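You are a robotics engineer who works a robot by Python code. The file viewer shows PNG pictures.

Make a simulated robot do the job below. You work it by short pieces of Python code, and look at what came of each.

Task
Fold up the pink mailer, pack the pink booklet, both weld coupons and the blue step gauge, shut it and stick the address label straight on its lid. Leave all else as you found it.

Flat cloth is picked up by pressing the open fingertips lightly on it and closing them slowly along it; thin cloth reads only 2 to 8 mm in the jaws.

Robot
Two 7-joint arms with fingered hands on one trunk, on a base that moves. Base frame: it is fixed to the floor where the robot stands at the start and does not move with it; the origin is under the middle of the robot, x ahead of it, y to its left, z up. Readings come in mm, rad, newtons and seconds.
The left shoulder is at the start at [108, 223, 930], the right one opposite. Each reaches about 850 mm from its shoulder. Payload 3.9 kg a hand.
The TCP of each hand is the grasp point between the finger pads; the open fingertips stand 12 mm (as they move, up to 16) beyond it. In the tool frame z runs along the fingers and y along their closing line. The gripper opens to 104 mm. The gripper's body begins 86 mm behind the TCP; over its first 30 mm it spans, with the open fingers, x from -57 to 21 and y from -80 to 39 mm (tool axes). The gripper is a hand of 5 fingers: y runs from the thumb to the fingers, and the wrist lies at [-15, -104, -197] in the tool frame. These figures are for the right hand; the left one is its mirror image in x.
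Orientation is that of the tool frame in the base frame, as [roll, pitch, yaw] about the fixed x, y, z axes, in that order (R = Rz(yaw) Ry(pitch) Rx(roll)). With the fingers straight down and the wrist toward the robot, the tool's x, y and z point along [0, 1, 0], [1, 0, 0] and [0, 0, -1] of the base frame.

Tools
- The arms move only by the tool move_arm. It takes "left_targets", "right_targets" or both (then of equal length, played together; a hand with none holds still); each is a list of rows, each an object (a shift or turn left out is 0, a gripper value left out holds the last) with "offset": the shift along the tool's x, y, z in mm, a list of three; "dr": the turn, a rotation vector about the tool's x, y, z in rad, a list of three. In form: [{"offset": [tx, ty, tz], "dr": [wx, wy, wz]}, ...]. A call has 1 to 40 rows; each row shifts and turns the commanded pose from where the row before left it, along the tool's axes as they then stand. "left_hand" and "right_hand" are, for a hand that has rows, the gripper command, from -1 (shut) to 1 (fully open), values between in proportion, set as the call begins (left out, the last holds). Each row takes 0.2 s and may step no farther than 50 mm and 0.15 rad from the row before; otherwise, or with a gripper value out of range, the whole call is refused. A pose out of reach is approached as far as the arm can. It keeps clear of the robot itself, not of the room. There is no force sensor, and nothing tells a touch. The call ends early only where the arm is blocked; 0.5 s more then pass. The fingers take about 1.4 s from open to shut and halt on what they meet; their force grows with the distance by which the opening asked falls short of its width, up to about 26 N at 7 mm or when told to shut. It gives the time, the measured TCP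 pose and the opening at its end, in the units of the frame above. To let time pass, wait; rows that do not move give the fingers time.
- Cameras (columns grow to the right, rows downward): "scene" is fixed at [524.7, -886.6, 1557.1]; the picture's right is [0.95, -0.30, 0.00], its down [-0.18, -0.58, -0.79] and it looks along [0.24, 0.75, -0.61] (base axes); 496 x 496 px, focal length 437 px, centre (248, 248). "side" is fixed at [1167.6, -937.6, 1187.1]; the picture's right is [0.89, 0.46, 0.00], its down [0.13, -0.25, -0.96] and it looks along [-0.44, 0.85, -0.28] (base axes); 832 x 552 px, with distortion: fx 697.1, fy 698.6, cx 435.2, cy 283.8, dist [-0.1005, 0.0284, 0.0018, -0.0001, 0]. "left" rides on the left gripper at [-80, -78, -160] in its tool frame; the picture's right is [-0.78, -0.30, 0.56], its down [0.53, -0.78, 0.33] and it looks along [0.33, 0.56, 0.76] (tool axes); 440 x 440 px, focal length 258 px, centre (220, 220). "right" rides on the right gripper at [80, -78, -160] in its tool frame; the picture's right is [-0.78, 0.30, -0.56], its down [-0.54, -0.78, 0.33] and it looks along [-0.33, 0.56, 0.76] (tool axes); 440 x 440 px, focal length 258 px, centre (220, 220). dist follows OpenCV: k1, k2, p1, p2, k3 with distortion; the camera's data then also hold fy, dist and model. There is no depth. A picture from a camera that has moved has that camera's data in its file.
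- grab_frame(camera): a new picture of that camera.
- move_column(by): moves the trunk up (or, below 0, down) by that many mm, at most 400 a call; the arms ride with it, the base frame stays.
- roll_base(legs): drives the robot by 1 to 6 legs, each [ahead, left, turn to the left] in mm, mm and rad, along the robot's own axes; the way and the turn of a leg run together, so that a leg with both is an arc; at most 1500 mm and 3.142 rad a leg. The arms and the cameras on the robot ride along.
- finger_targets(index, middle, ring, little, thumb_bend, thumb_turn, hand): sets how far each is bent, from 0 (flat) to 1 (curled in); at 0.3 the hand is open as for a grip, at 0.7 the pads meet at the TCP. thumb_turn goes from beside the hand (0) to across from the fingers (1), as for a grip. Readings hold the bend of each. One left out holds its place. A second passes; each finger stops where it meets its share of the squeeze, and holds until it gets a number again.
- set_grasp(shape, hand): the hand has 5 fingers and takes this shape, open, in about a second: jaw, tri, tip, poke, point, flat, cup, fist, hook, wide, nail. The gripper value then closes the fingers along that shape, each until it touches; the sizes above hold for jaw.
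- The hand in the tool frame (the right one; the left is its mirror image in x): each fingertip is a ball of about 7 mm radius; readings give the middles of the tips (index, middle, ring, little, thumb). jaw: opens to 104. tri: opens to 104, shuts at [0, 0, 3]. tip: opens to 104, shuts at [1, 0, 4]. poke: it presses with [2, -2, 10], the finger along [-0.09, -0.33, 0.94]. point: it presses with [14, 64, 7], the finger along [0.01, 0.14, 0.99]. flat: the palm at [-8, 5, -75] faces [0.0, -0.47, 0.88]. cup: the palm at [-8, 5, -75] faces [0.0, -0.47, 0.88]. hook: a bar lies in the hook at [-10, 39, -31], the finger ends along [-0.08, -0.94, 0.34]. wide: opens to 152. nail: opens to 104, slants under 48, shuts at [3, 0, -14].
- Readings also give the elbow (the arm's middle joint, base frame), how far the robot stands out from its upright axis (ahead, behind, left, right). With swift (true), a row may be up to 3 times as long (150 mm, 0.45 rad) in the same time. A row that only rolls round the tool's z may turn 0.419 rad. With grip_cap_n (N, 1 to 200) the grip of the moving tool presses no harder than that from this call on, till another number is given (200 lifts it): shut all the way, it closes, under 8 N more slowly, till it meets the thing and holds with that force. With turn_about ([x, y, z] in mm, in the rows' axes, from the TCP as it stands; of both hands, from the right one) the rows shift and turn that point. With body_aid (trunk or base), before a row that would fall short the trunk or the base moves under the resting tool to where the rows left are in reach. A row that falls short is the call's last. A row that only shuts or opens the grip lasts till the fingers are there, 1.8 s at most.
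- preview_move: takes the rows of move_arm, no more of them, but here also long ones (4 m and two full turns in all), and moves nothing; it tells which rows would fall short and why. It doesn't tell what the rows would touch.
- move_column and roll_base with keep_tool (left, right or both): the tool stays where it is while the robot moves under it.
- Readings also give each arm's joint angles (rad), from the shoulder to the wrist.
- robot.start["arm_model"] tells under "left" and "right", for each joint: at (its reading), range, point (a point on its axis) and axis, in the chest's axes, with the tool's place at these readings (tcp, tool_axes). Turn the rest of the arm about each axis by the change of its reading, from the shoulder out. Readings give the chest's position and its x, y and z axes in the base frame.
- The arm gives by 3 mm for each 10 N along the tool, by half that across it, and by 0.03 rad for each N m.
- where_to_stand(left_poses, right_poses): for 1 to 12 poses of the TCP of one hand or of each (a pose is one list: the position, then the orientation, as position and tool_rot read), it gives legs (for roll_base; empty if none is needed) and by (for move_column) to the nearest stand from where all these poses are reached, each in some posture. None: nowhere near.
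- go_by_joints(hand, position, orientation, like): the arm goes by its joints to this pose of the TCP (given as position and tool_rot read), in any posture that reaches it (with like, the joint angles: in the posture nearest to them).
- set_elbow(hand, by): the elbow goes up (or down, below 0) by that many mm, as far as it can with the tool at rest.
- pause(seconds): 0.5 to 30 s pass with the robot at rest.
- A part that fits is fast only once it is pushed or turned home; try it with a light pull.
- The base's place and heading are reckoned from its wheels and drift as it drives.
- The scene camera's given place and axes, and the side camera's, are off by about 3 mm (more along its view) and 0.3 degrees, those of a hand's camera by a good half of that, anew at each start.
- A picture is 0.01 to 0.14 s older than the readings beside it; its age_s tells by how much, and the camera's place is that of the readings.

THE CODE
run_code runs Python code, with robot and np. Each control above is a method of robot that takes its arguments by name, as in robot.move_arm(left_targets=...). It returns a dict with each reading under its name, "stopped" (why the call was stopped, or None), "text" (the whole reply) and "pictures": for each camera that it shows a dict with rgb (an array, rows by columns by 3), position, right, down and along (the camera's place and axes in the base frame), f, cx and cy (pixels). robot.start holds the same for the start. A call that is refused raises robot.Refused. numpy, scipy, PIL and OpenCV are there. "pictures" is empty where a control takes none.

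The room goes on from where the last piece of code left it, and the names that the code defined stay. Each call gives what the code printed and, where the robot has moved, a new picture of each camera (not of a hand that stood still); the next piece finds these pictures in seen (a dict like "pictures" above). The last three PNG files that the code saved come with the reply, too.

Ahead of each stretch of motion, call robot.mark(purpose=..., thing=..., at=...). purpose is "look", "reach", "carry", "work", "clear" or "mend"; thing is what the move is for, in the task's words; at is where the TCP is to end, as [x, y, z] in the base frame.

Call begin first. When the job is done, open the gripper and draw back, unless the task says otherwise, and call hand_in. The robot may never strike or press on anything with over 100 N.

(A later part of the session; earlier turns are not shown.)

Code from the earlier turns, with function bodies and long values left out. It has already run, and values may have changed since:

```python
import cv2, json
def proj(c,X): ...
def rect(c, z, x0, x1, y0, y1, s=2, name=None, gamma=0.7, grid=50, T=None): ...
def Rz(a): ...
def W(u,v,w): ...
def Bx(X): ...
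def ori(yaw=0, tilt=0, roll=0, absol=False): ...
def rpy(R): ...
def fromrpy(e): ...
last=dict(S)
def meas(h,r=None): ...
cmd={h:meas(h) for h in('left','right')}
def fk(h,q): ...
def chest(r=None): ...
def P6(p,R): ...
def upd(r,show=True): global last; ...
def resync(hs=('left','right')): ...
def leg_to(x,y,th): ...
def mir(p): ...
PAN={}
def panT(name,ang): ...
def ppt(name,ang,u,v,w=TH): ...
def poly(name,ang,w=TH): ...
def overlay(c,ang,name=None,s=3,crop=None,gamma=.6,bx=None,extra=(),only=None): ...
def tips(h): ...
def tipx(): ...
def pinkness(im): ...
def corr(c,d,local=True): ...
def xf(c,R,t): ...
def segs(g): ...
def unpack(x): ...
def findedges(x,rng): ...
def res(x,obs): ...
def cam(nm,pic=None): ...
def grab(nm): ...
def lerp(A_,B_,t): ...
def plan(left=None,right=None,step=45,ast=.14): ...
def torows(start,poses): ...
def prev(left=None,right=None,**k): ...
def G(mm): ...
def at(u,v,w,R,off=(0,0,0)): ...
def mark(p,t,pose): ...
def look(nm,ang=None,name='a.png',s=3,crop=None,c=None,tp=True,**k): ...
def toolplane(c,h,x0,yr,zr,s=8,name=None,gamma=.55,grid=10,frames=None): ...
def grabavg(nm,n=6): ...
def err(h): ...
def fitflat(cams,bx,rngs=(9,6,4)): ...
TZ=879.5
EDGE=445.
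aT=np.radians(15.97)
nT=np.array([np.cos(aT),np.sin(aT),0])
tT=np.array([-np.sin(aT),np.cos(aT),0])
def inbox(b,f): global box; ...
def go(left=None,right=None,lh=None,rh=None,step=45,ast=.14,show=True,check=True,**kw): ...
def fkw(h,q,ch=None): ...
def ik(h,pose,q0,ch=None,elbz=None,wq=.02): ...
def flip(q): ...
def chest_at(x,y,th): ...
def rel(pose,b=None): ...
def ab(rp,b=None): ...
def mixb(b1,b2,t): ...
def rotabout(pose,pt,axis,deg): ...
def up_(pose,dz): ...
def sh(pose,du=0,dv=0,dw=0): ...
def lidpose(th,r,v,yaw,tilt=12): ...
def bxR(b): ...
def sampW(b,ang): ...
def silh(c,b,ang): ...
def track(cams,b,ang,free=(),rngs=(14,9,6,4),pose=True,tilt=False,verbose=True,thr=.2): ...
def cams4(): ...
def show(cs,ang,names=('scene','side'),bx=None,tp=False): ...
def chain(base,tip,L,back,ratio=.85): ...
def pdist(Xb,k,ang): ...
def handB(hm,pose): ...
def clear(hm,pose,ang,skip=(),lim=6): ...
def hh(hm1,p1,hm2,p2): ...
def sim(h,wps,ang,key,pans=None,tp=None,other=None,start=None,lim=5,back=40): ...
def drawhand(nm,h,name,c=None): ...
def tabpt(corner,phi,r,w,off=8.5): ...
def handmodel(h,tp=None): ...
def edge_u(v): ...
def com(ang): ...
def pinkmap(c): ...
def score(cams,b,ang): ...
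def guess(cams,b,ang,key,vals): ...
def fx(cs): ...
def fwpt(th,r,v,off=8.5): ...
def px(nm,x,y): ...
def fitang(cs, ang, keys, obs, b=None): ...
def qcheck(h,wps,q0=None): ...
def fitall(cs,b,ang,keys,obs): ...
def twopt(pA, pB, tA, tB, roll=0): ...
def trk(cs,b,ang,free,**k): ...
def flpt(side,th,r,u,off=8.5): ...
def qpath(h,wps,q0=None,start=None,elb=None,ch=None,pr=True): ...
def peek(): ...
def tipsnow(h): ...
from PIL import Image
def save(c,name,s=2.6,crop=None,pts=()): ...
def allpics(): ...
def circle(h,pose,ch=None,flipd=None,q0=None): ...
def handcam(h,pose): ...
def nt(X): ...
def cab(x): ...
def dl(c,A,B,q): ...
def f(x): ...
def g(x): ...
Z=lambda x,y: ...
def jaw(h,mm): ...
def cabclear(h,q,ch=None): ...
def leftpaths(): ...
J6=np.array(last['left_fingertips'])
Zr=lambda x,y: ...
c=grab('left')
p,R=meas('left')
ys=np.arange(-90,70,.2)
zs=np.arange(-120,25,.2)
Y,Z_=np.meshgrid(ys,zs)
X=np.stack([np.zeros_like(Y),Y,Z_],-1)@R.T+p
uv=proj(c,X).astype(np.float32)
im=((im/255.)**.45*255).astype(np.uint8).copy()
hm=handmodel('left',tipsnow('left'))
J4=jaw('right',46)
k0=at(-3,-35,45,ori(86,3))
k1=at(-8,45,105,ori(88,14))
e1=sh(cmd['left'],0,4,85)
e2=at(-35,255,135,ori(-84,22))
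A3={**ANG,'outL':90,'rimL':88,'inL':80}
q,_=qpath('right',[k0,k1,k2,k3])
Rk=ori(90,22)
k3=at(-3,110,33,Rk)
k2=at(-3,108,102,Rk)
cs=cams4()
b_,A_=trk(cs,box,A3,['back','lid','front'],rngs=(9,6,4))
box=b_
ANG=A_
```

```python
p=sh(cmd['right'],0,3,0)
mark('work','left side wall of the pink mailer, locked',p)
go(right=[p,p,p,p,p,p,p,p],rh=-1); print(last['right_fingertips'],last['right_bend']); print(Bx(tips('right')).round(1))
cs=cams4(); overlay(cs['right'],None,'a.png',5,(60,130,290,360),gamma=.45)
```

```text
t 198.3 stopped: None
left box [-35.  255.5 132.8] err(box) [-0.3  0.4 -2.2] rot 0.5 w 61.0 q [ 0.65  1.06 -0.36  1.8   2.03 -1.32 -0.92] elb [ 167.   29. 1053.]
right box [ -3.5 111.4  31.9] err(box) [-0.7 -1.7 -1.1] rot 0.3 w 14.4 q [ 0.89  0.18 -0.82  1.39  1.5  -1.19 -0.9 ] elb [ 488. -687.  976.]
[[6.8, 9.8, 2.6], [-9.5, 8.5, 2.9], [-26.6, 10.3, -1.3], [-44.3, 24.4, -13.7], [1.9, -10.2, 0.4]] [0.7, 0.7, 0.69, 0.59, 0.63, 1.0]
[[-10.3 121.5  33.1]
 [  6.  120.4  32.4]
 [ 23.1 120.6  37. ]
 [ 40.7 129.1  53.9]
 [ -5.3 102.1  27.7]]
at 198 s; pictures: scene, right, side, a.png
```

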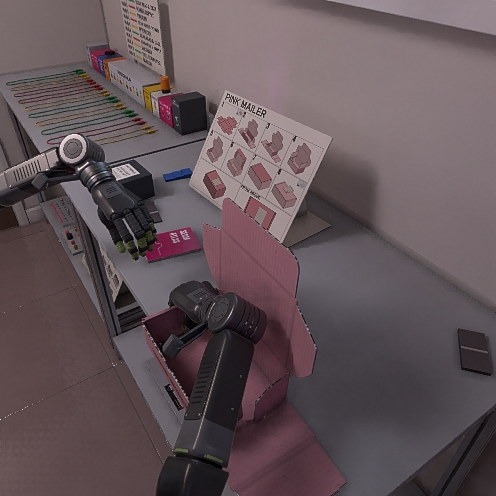

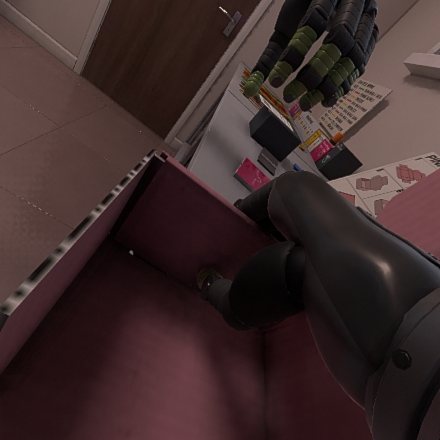

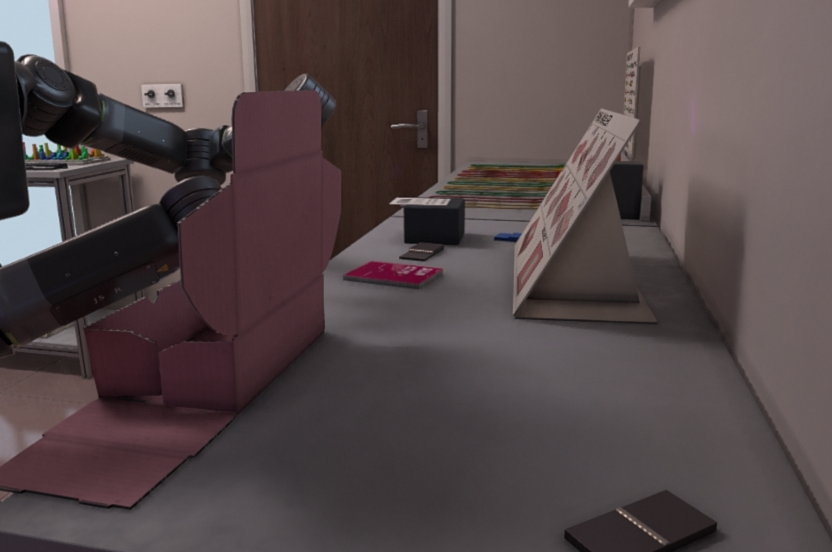

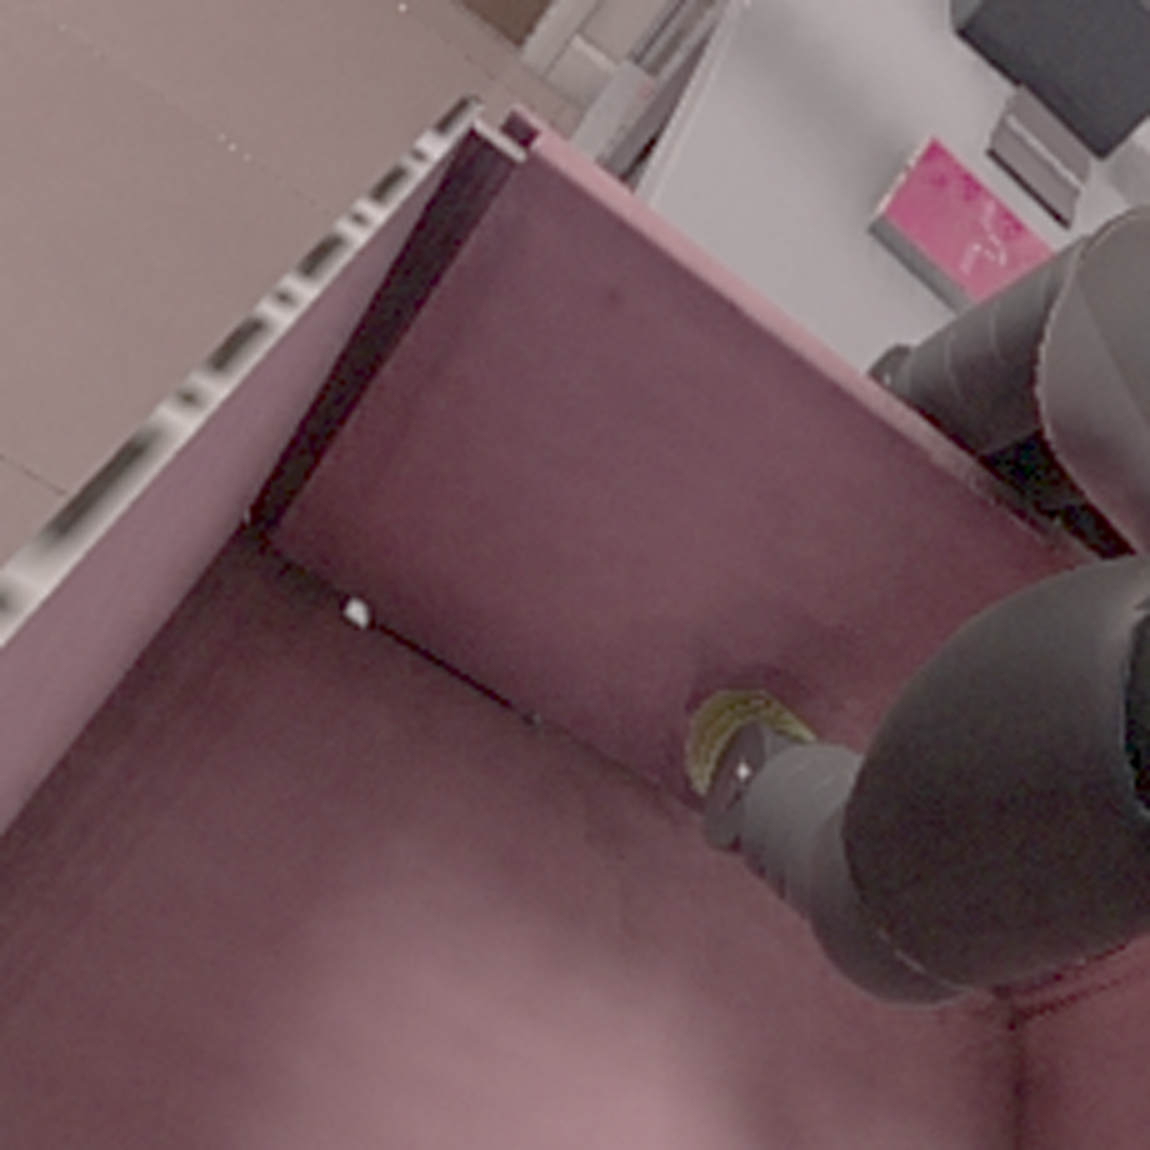

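```python
ANG={**ANG,'outL':90,'rimL':90,'inL':90,'ftL':90,'btL':90}
b_,A_=trk(cs,{**box,'a':box['a']-.05},ANG,['back','lid','front'],rngs=(12,7,5,4)); box=b_; ANG=A_
print(nt(box['o'])); print(Bx(tips('right')).round(1))
bh,Ah=track([cs['right'],cs['left']],box,ANG,rngs=(9,6,4))
bT={'o':np.array([*(nT*(EDGE+37)+tT*(-378))[:2],TZ]),'a':aT-np.radians(.5)}
x0,y0,th0=last['robot x, y, heading']; dth=bT['a']-box['a']; pb=bT['o']+Rz(dth)@(np.array([x0,y0,TZ])-box['o'])
print('base to',pb.round(1),nt(pb),np.degrees(th0+dth),leg_to(pb[0],pb[1],th0+dth))
show(cs,ANG,('scene','right'),tp=True)
```

```text
track n 243 med 0.54 pose [ 616.8 -392.5   15.4] tilt  {'back': (86.9, 0.4), 'lid': (0.6, 0.6), 'front': (87.1, 0.7)}
[ 485. -547.  879.]
[[-11.3 122.8  33.1]
 [  5.  122.6  32.4]
 [ 22.1 123.7  37. ]
 [ 39.2 133.1  53.9]
 [ -5.3 103.7  27.7]]
track n 87 med 0.29 pose [ 617.  -398.2   15.2] tilt  {}
base to [ 107.4 -330.   879.5] [  12. -347.  880.] 13.647509187993883 [-9.927414642841374, 168.24044273298333, 0.001193970026671043]
at 198 s; pictures: a.png, b.png
```

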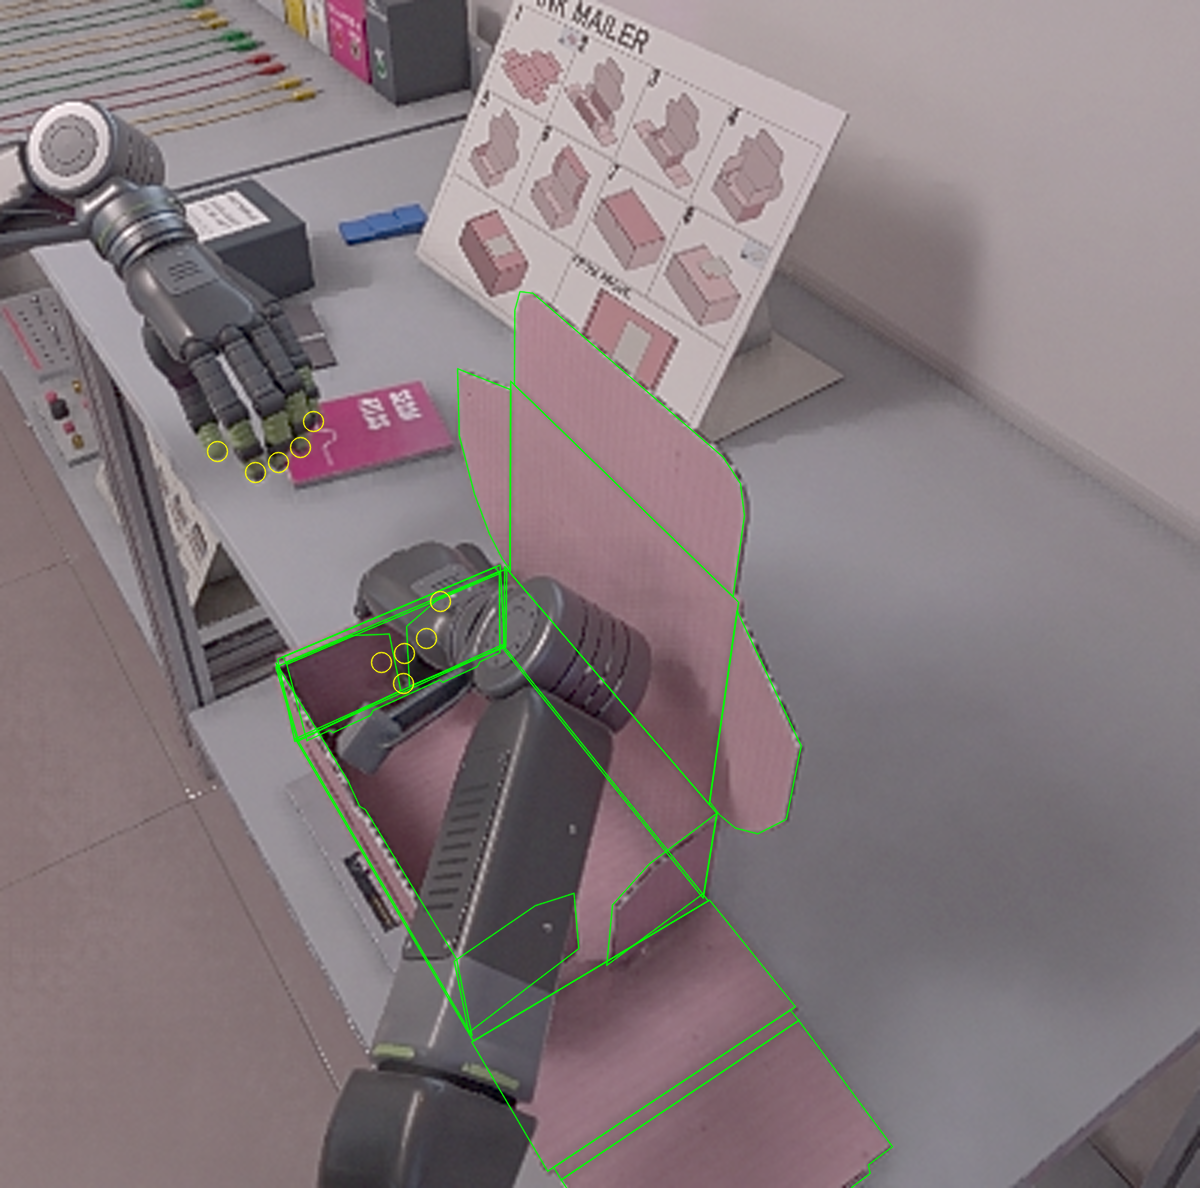

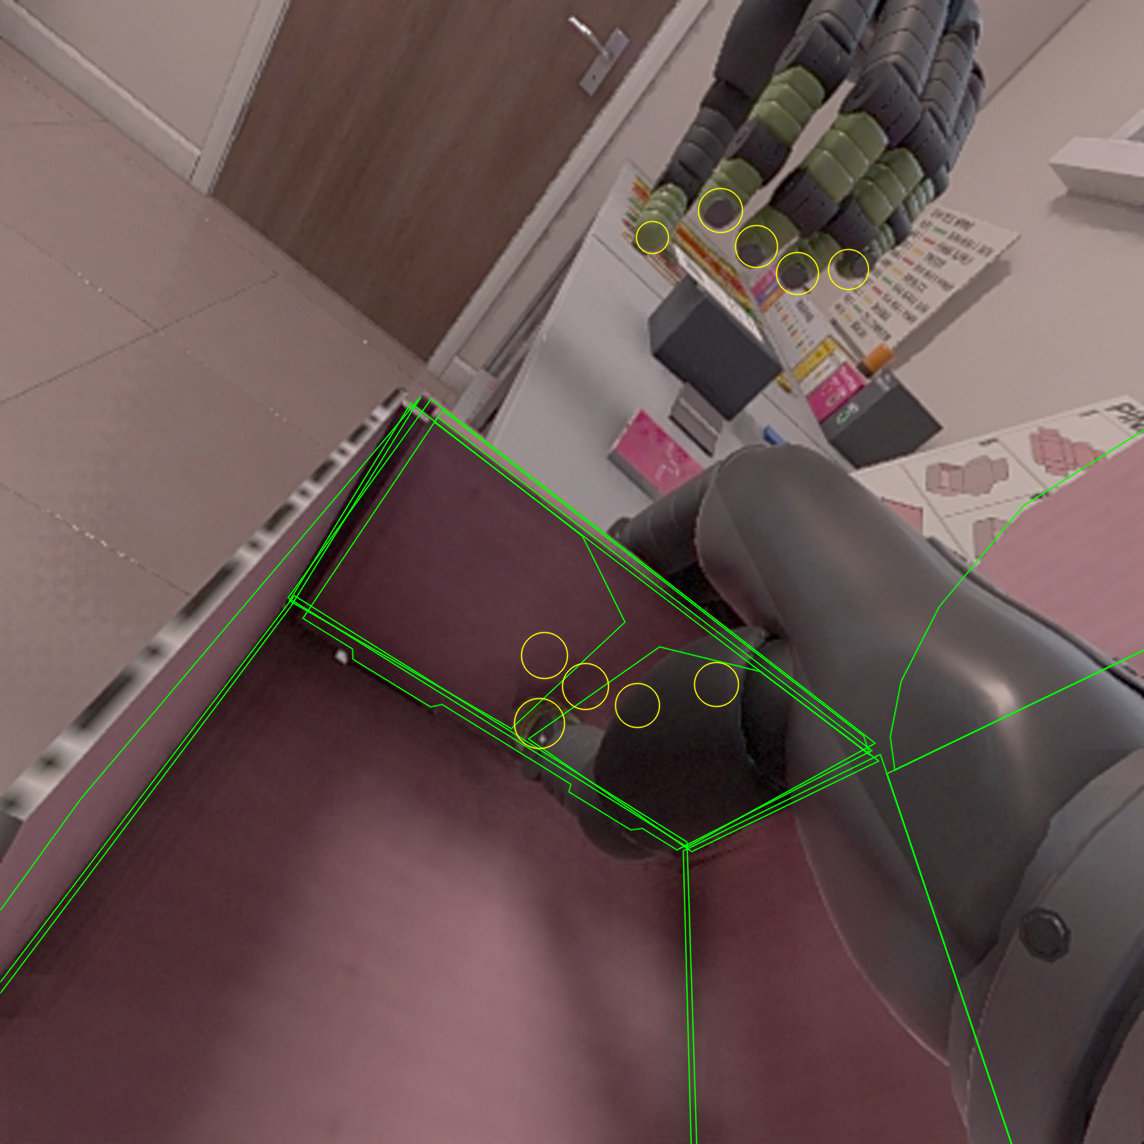

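```python
cs=cams4()
print(type(cs), [k for k in cs] if isinstance(cs,dict) else len(cs))
show(cs,ANG,('scene','side'))
for k,v in PAN.items(): print(k,v)
```

```text
<class 'dict'> ['side', 'scene', 'right', 'left']
base (None, None, [(-77.5, -120.5), (-77.5, 120.5), (77.5, 120.5), (77.5, -120.5)])
front ('base', ((-77.5, 0), (0, 1)), [(-77.5, -117), (-155, -117), (-155, -11), (-145, 0), (-155, 11), (-155, 117), (-77.5, 117)])
back ('base', ((77.5, 0), (0, -1)), [(77.5, -117), (154.5, -117), (154.5, 117), (77.5, 117)])
lid ('back', ((154.5, 0), (0, -1)), [(154.5, -110), (307, -110), (307, 110), (154.5, 110)])
tuck ('lid', ((307, 0), (0, -1)), [(307, -105.6), (358, -105.6), (373, -100), (379, -86), (379, 86), (373, 100), (358, 105.6), (307, 105.6)])
ftL ('front', ((0, 117), (1, 0)), [(-80.5, 117), (-80.5, 191.5), (-136, 191.5), (-150, 167), (-153, 117)])
btL ('back', ((0, 117), (1, 0)), [(80.5, 117), (80.5, 191.5), (136, 191.5), (150, 167), (153, 117)])
outL ('base', ((0, 120.5), (1, 0)), [(-78.5, 120.5), (-78.5, 198), (78.5, 198), (78.5, 120.5)])
rimL ('outL', ((0, 198), (1, 0)), [(-75, 198), (-75, 205), (75, 205), (75, 198)])
inL ('rimL', ((0, 205), (1, 0)), [(-75, 205), (-72, 281), (-56, 281), (-54, 284.5), (-27, 284.5), (-25, 281), (25, 281), (27, 284.5), (54, 284.5), (56, 281), (72, 281), (75, 205)])
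wingL ('lid', ((0, 110), (1, 0)), [(157, 110), (159, 121), (168, 138), (188, 158), (224, 178), (277, 178), (301, 110)])
ftR ('front', ((0, -117), (-1, 0)), [(-80.5, -117), (-80.5, -191.5), (-136, -191.5), (-150, -167), (-153, -117)])
btR ('back', ((0, -117), (-1, 0)), [(80.5, -117), (80.5, -191.5), (136, -191.5), (150, -167), (153, -117)])
outR ('base', ((0, -120.5), (-1, 0)), [(-78.5, -120.5), (-78.5, -198), (78.5, -198), (78.5, -120.5)])
rimR ('outR', ((0, -198), (-1, 0)), [(-75, -198), (-75, -205), (75, -205), (75, -198)])
inR ('rimR', ((0, -205), (-1, 0)), [(-75, -205), (-72, -281), (-56, -281), (-54, -284.5), (-27, -284.5), (-25, -281), (25, -281), (27, -284.5), (54, -284.5), (56, -281), (72, -281), (75, -205)])
wingR ('lid', ((0, -110), (-1, 0)), [(157, -110), (159, -121), (168, -138), (188, -158), (224, -178), (277, -178), (301, -110)])
at 198 s; pictures: a.png, b.png
```

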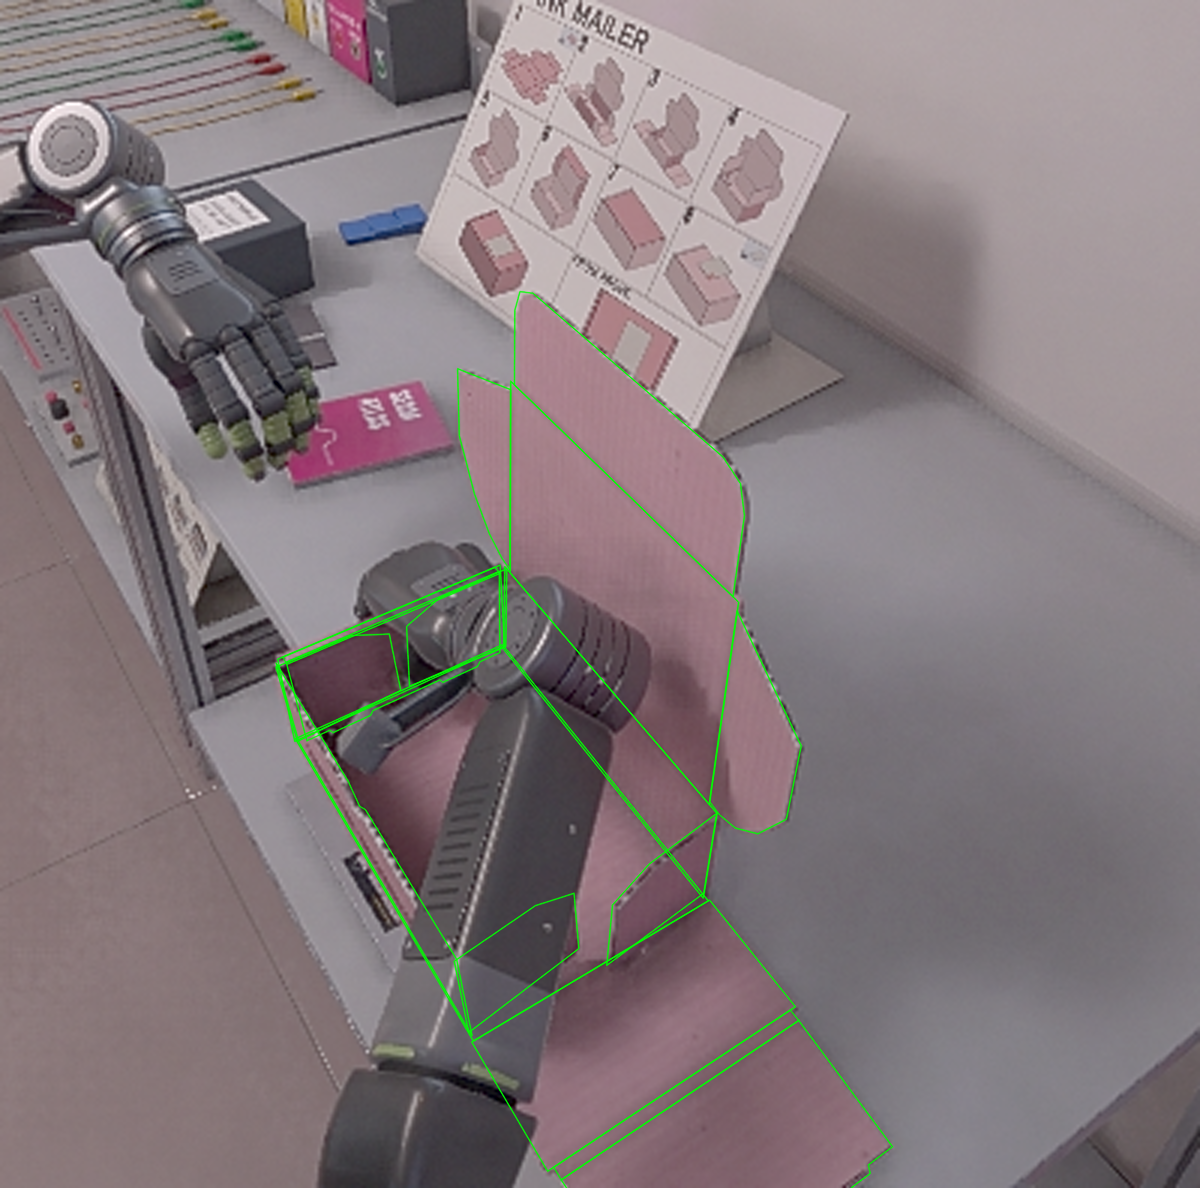

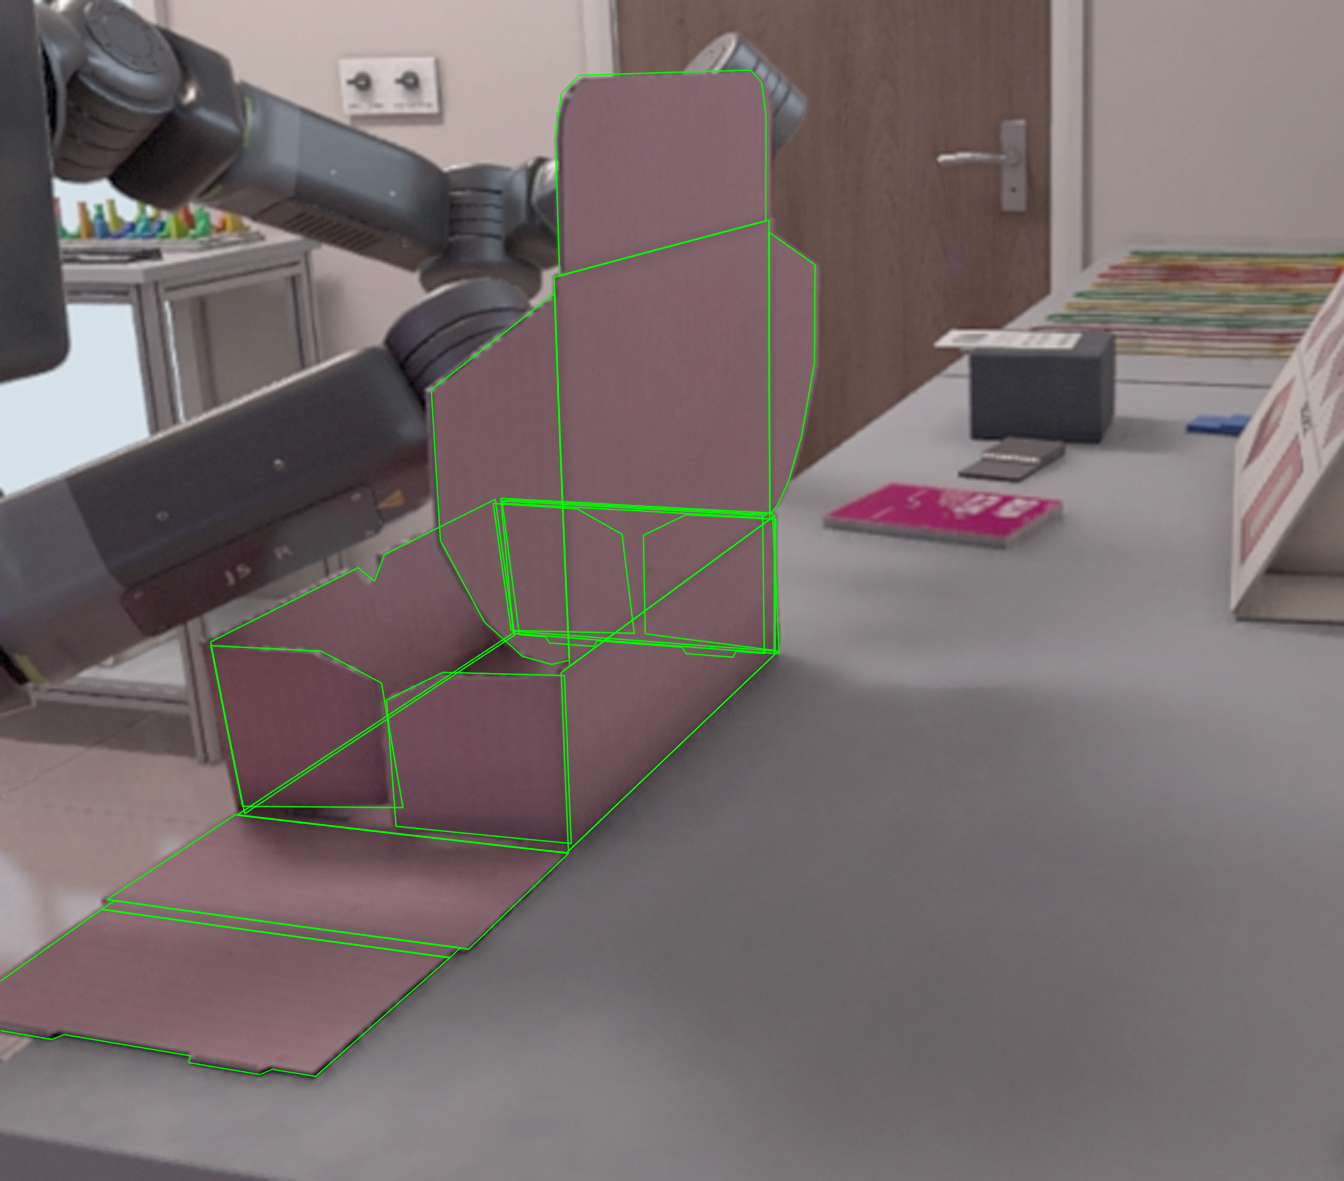

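```python
rpR=rel(cmd['right']); rpL=rel(cmd['left'])
x0,y0,t0=last['robot x, y, heading']
d=Rz(t0)@np.array([-9.9,168.2,0])
mark('carry','pink mailer',(cmd['right'][0]+d,None))
old={h:meas(h) for h in('left','right')}; oldc={h:cmd[h] for h in('left','right')}
r=robot.roll_base(legs=[[-9.9,168.2,0.001]])
upd(r); print(r['text'][:300]); print(last['robot x, y, heading'])
# carry the commanded poses along with the base
x1,y1,t1=last['robot x, y, heading']; Rr=Rz(t1-t0)
for h in('left','right'):
    cmd[h]=(Rr@(oldc[h][0]-[x0,y0,0])+[x1,y1,0],Rr@oldc[h][1]); print(h,'err',err(h).round(1))
box={'o':Rr@(box['o']-[x0,y0,0])+[x1,y1,0],'a':box['a']+t1-t0}
print(box,nt(box['o']))
cs=cams4(); b2,a2=trk(cs,box,ANG,['back','lid','front','wingR','wingL','tuck'])
show(cs,a2,('scene','side','left'),bx=b2,tp=True)
```

```text
t 200.3 stopped: None
left box [-49.5 424.  134.2] err(box) [ -6.9 169.   -0.8] rot 0.2 w 61.0 q [ 0.65  1.06 -0.36  1.8   2.03 -1.32 -0.92] elb [ 119.  191. 1053.]
right box [ -9.3 281.1  31.9] err(box) [ -6.  166.3  -1.1] rot 0.4 w 10.9 q [ 0.89  0.18 -0.82  1.39  1.5  -1.2  -0.9 ] elb [ 438. -524.  979.]
time_s: 200.3
left_position: [456.4, 3.1, 1013.7]
left_tool_rot: [2.761, -0.001, 0.423]
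left_width: 61.0
left_shape: jaw
left_bend: [0.47, 0.47, 0.47, 0.47, 0.46, 0.99]
left_fingertips: [[-5.9, 36.8, 3.9], [10.7, 37.8, 3.9], [27.8, 38.5, 1.2], [42.3, 38.3, -11.4], [-0.2, -38.3, 3.0]]
left_joint angl
[109.4, -330.7, 0.24]
left err [-3.4  0.5 -0.8]
right err [-2.9 -2.4 -1.1]
{'o': array([ 569.26523378, -230.64349822,  879.49958478]), 'a': np.float64(0.27180846525685176)} [ 484. -378.  879.]
track n 261 med 0.52 pose [ 562.7 -235.9   13.4] tilt  {'back': (85.5, 0.7), 'lid': (2.3, 0.9), 'front': (86.1, 0.9), 'wingR': (12.2, 0.8), 'wingL': (1.6, 1.0), 'tuck': (0.5, 1.3)}
at 200 s; pictures: scene, right, left, side, a.png, b.png, c.png
```

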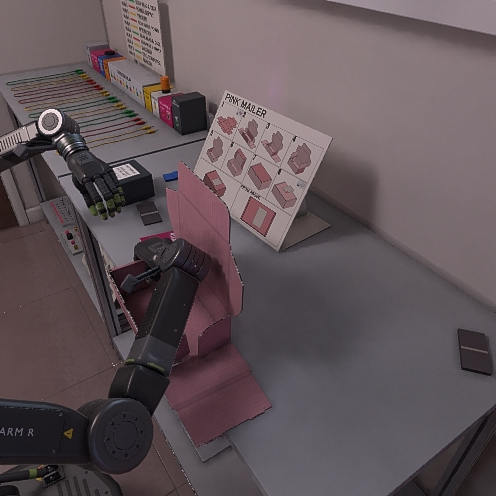

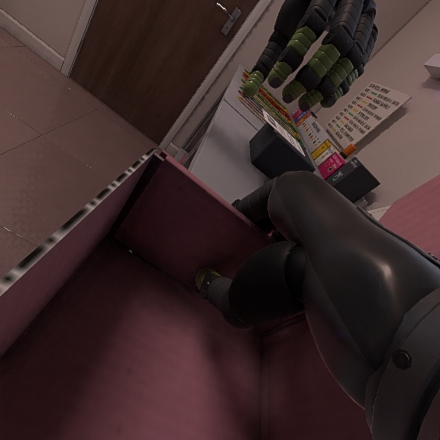

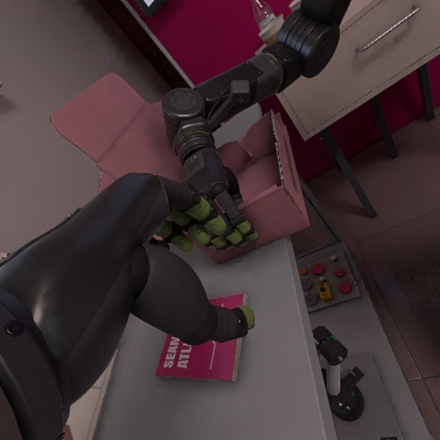

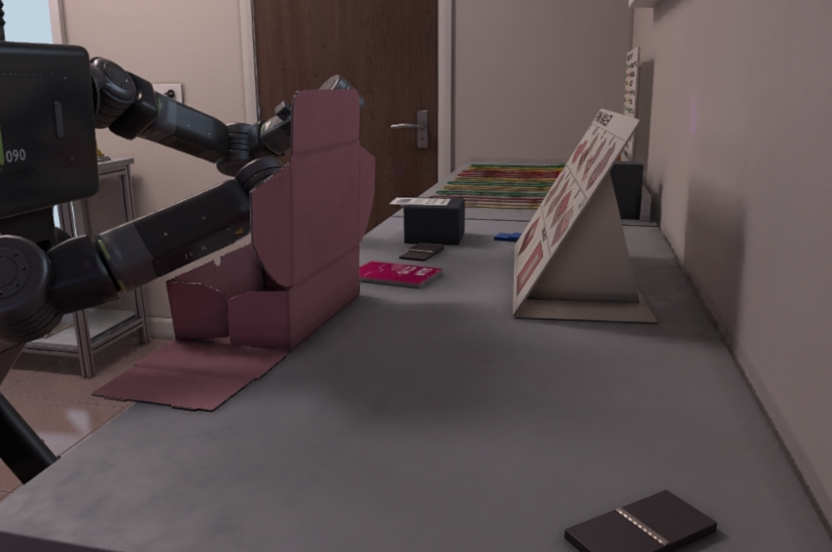

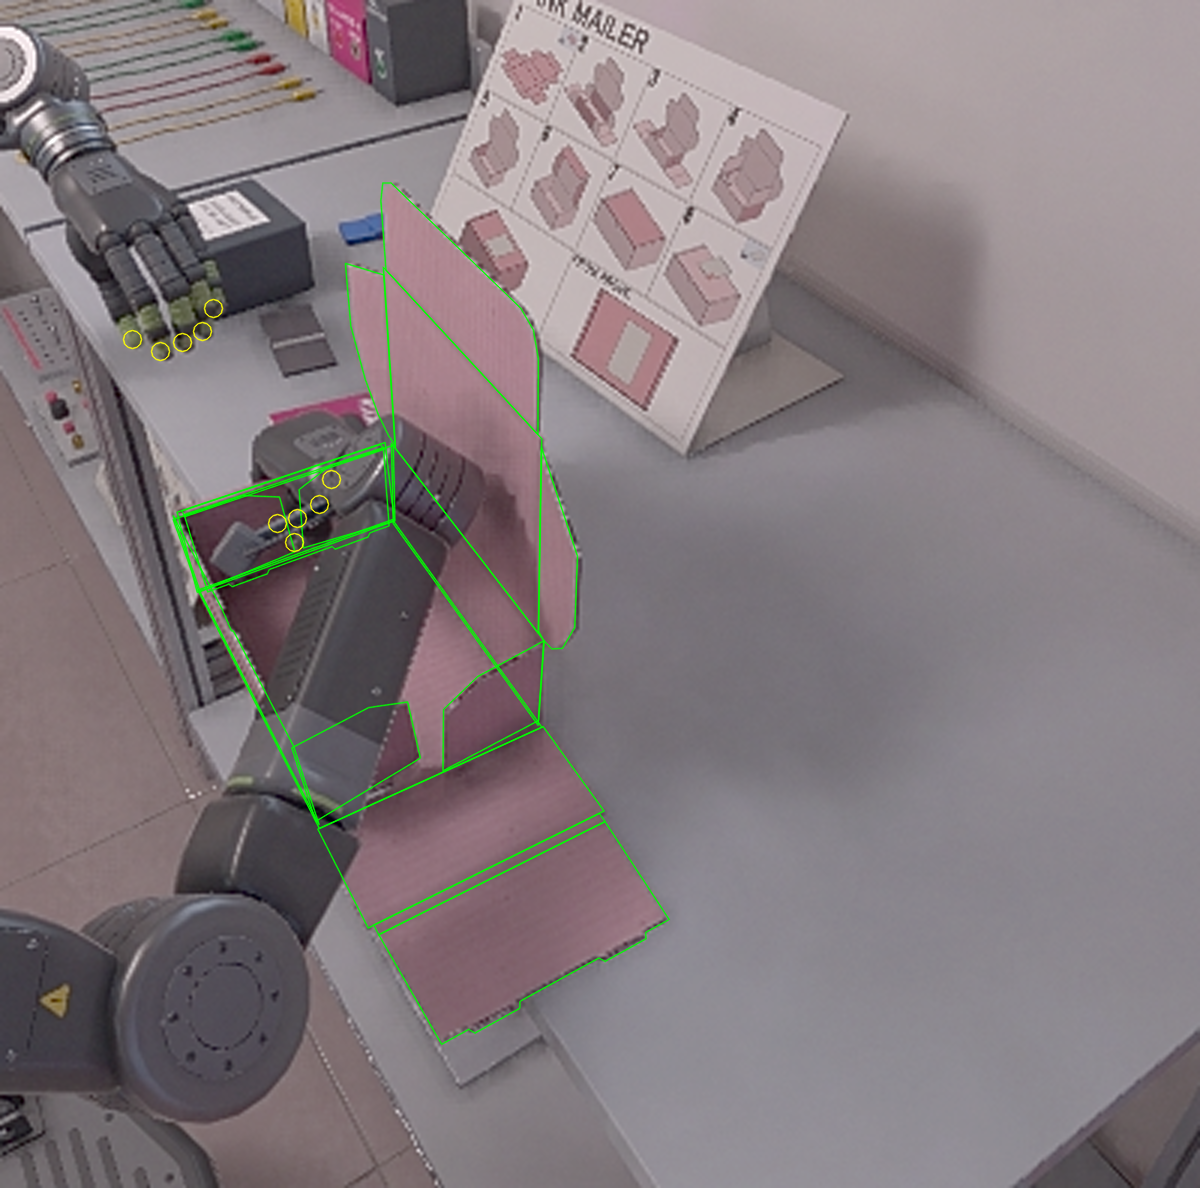

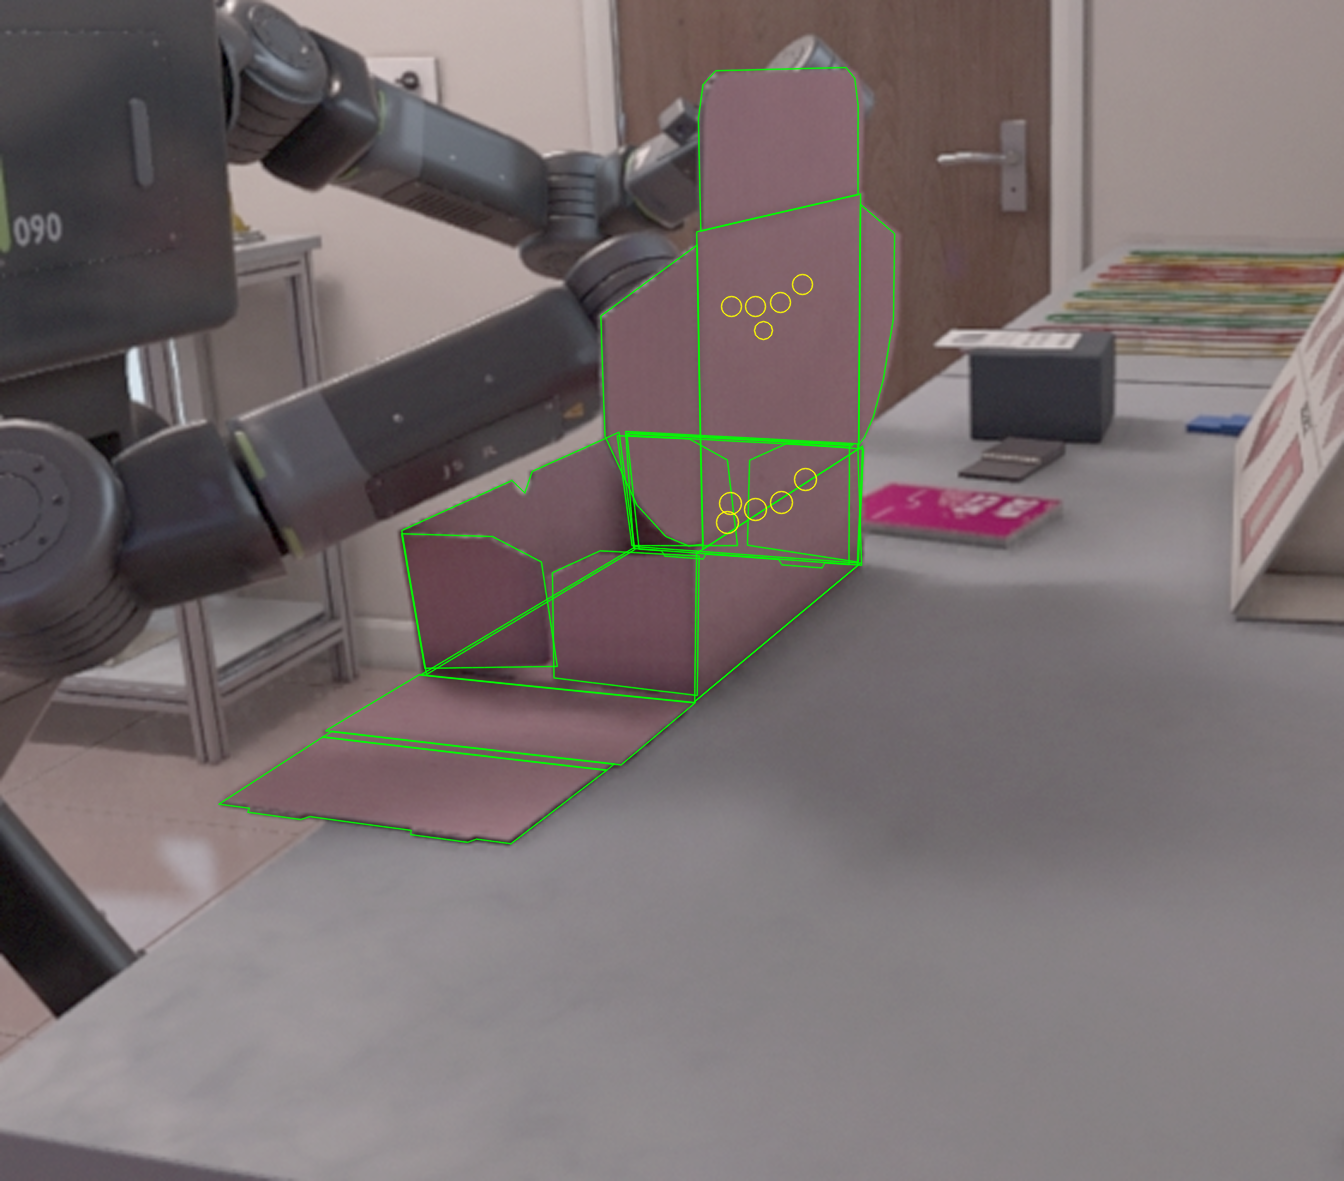

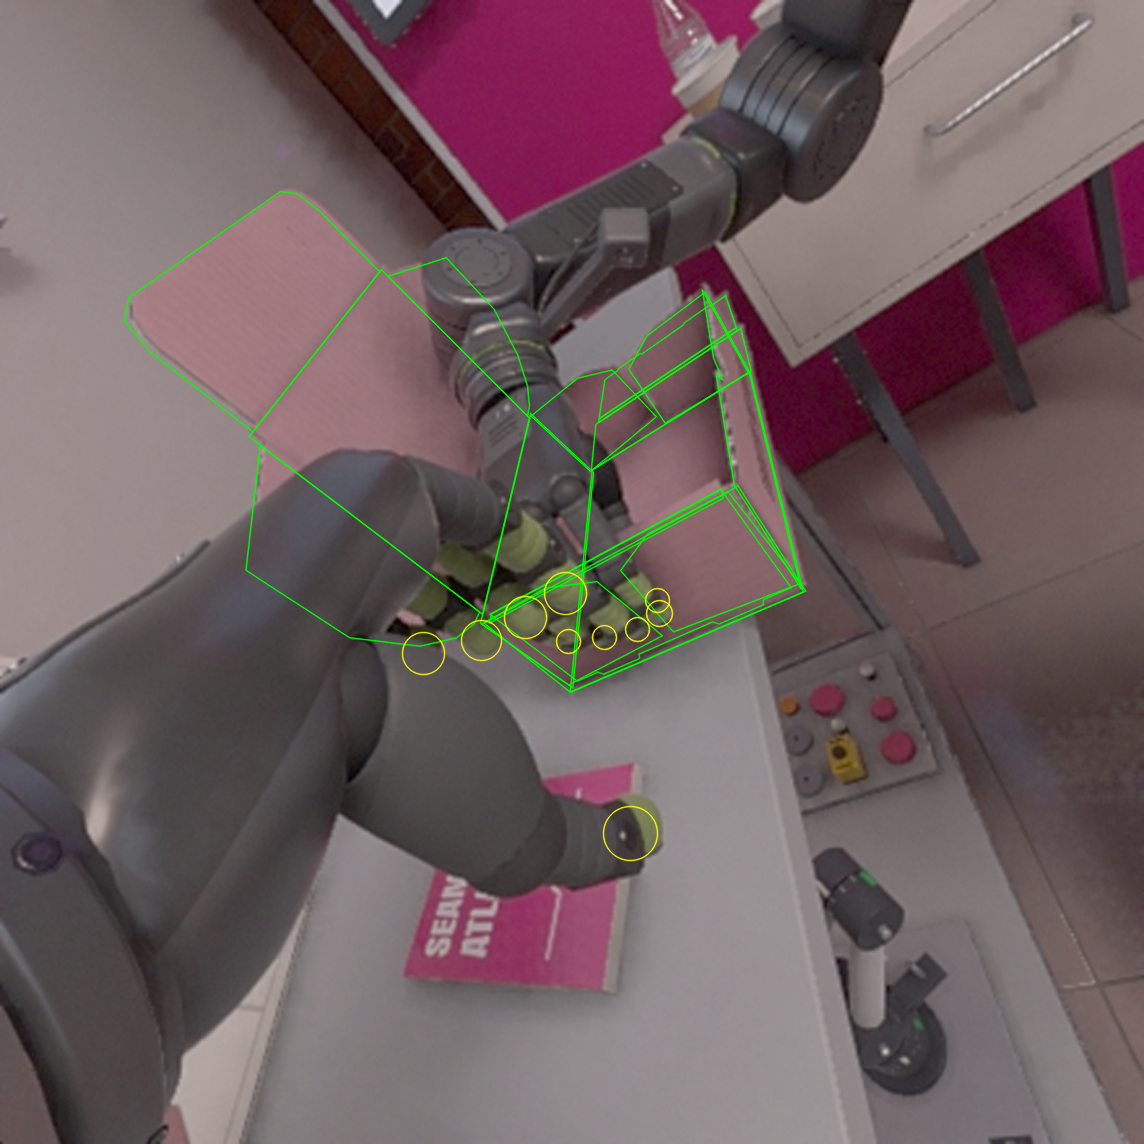

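```python
box=b2; ANG=a2
bl,al=track([cs['left']],box,ANG,free=['back','lid'])
bl2,al2=track([cs['left'],cs['right']],box,ANG,free=['back','lid','front'])
print(nt(box['o']),com(ANG))
# scene view of the left hand's tips, zoomed
overlay(cs['scene'],None,'a.png',9,(70,160,160,240),extra=tipx())
overlay(cs['right'],ANG,'b.png',2.6,None,extra=tipx())
print(Bx(tips('right')).round(1))
```

```text
track n 87 med 0.3 pose [ 563.9 -238.9   12.7] tilt  {'back': (85.4, 1.4), 'lid': (3.3, 1.9)}
track n 102 med 0.37 pose [ 563.2 -238.5   12.6] tilt  {'back': (85.5, 1.4), 'lid': (3.1, 1.9), 'front': (85.7, 0.7)}
[ 476. -382.  879.] (array([26.3738781 , -9.87405021, 72.05127406]), 206338.19982147217)
[[-10.5 124.6  33.8]
 [  5.6 125.6  30.9]
 [ 23.8 126.4  36.4]
 [ 37.8 132.4  50.2]
 [ -4.9 106.2  26.8]]
at 200 s; pictures: a.png, b.png
```

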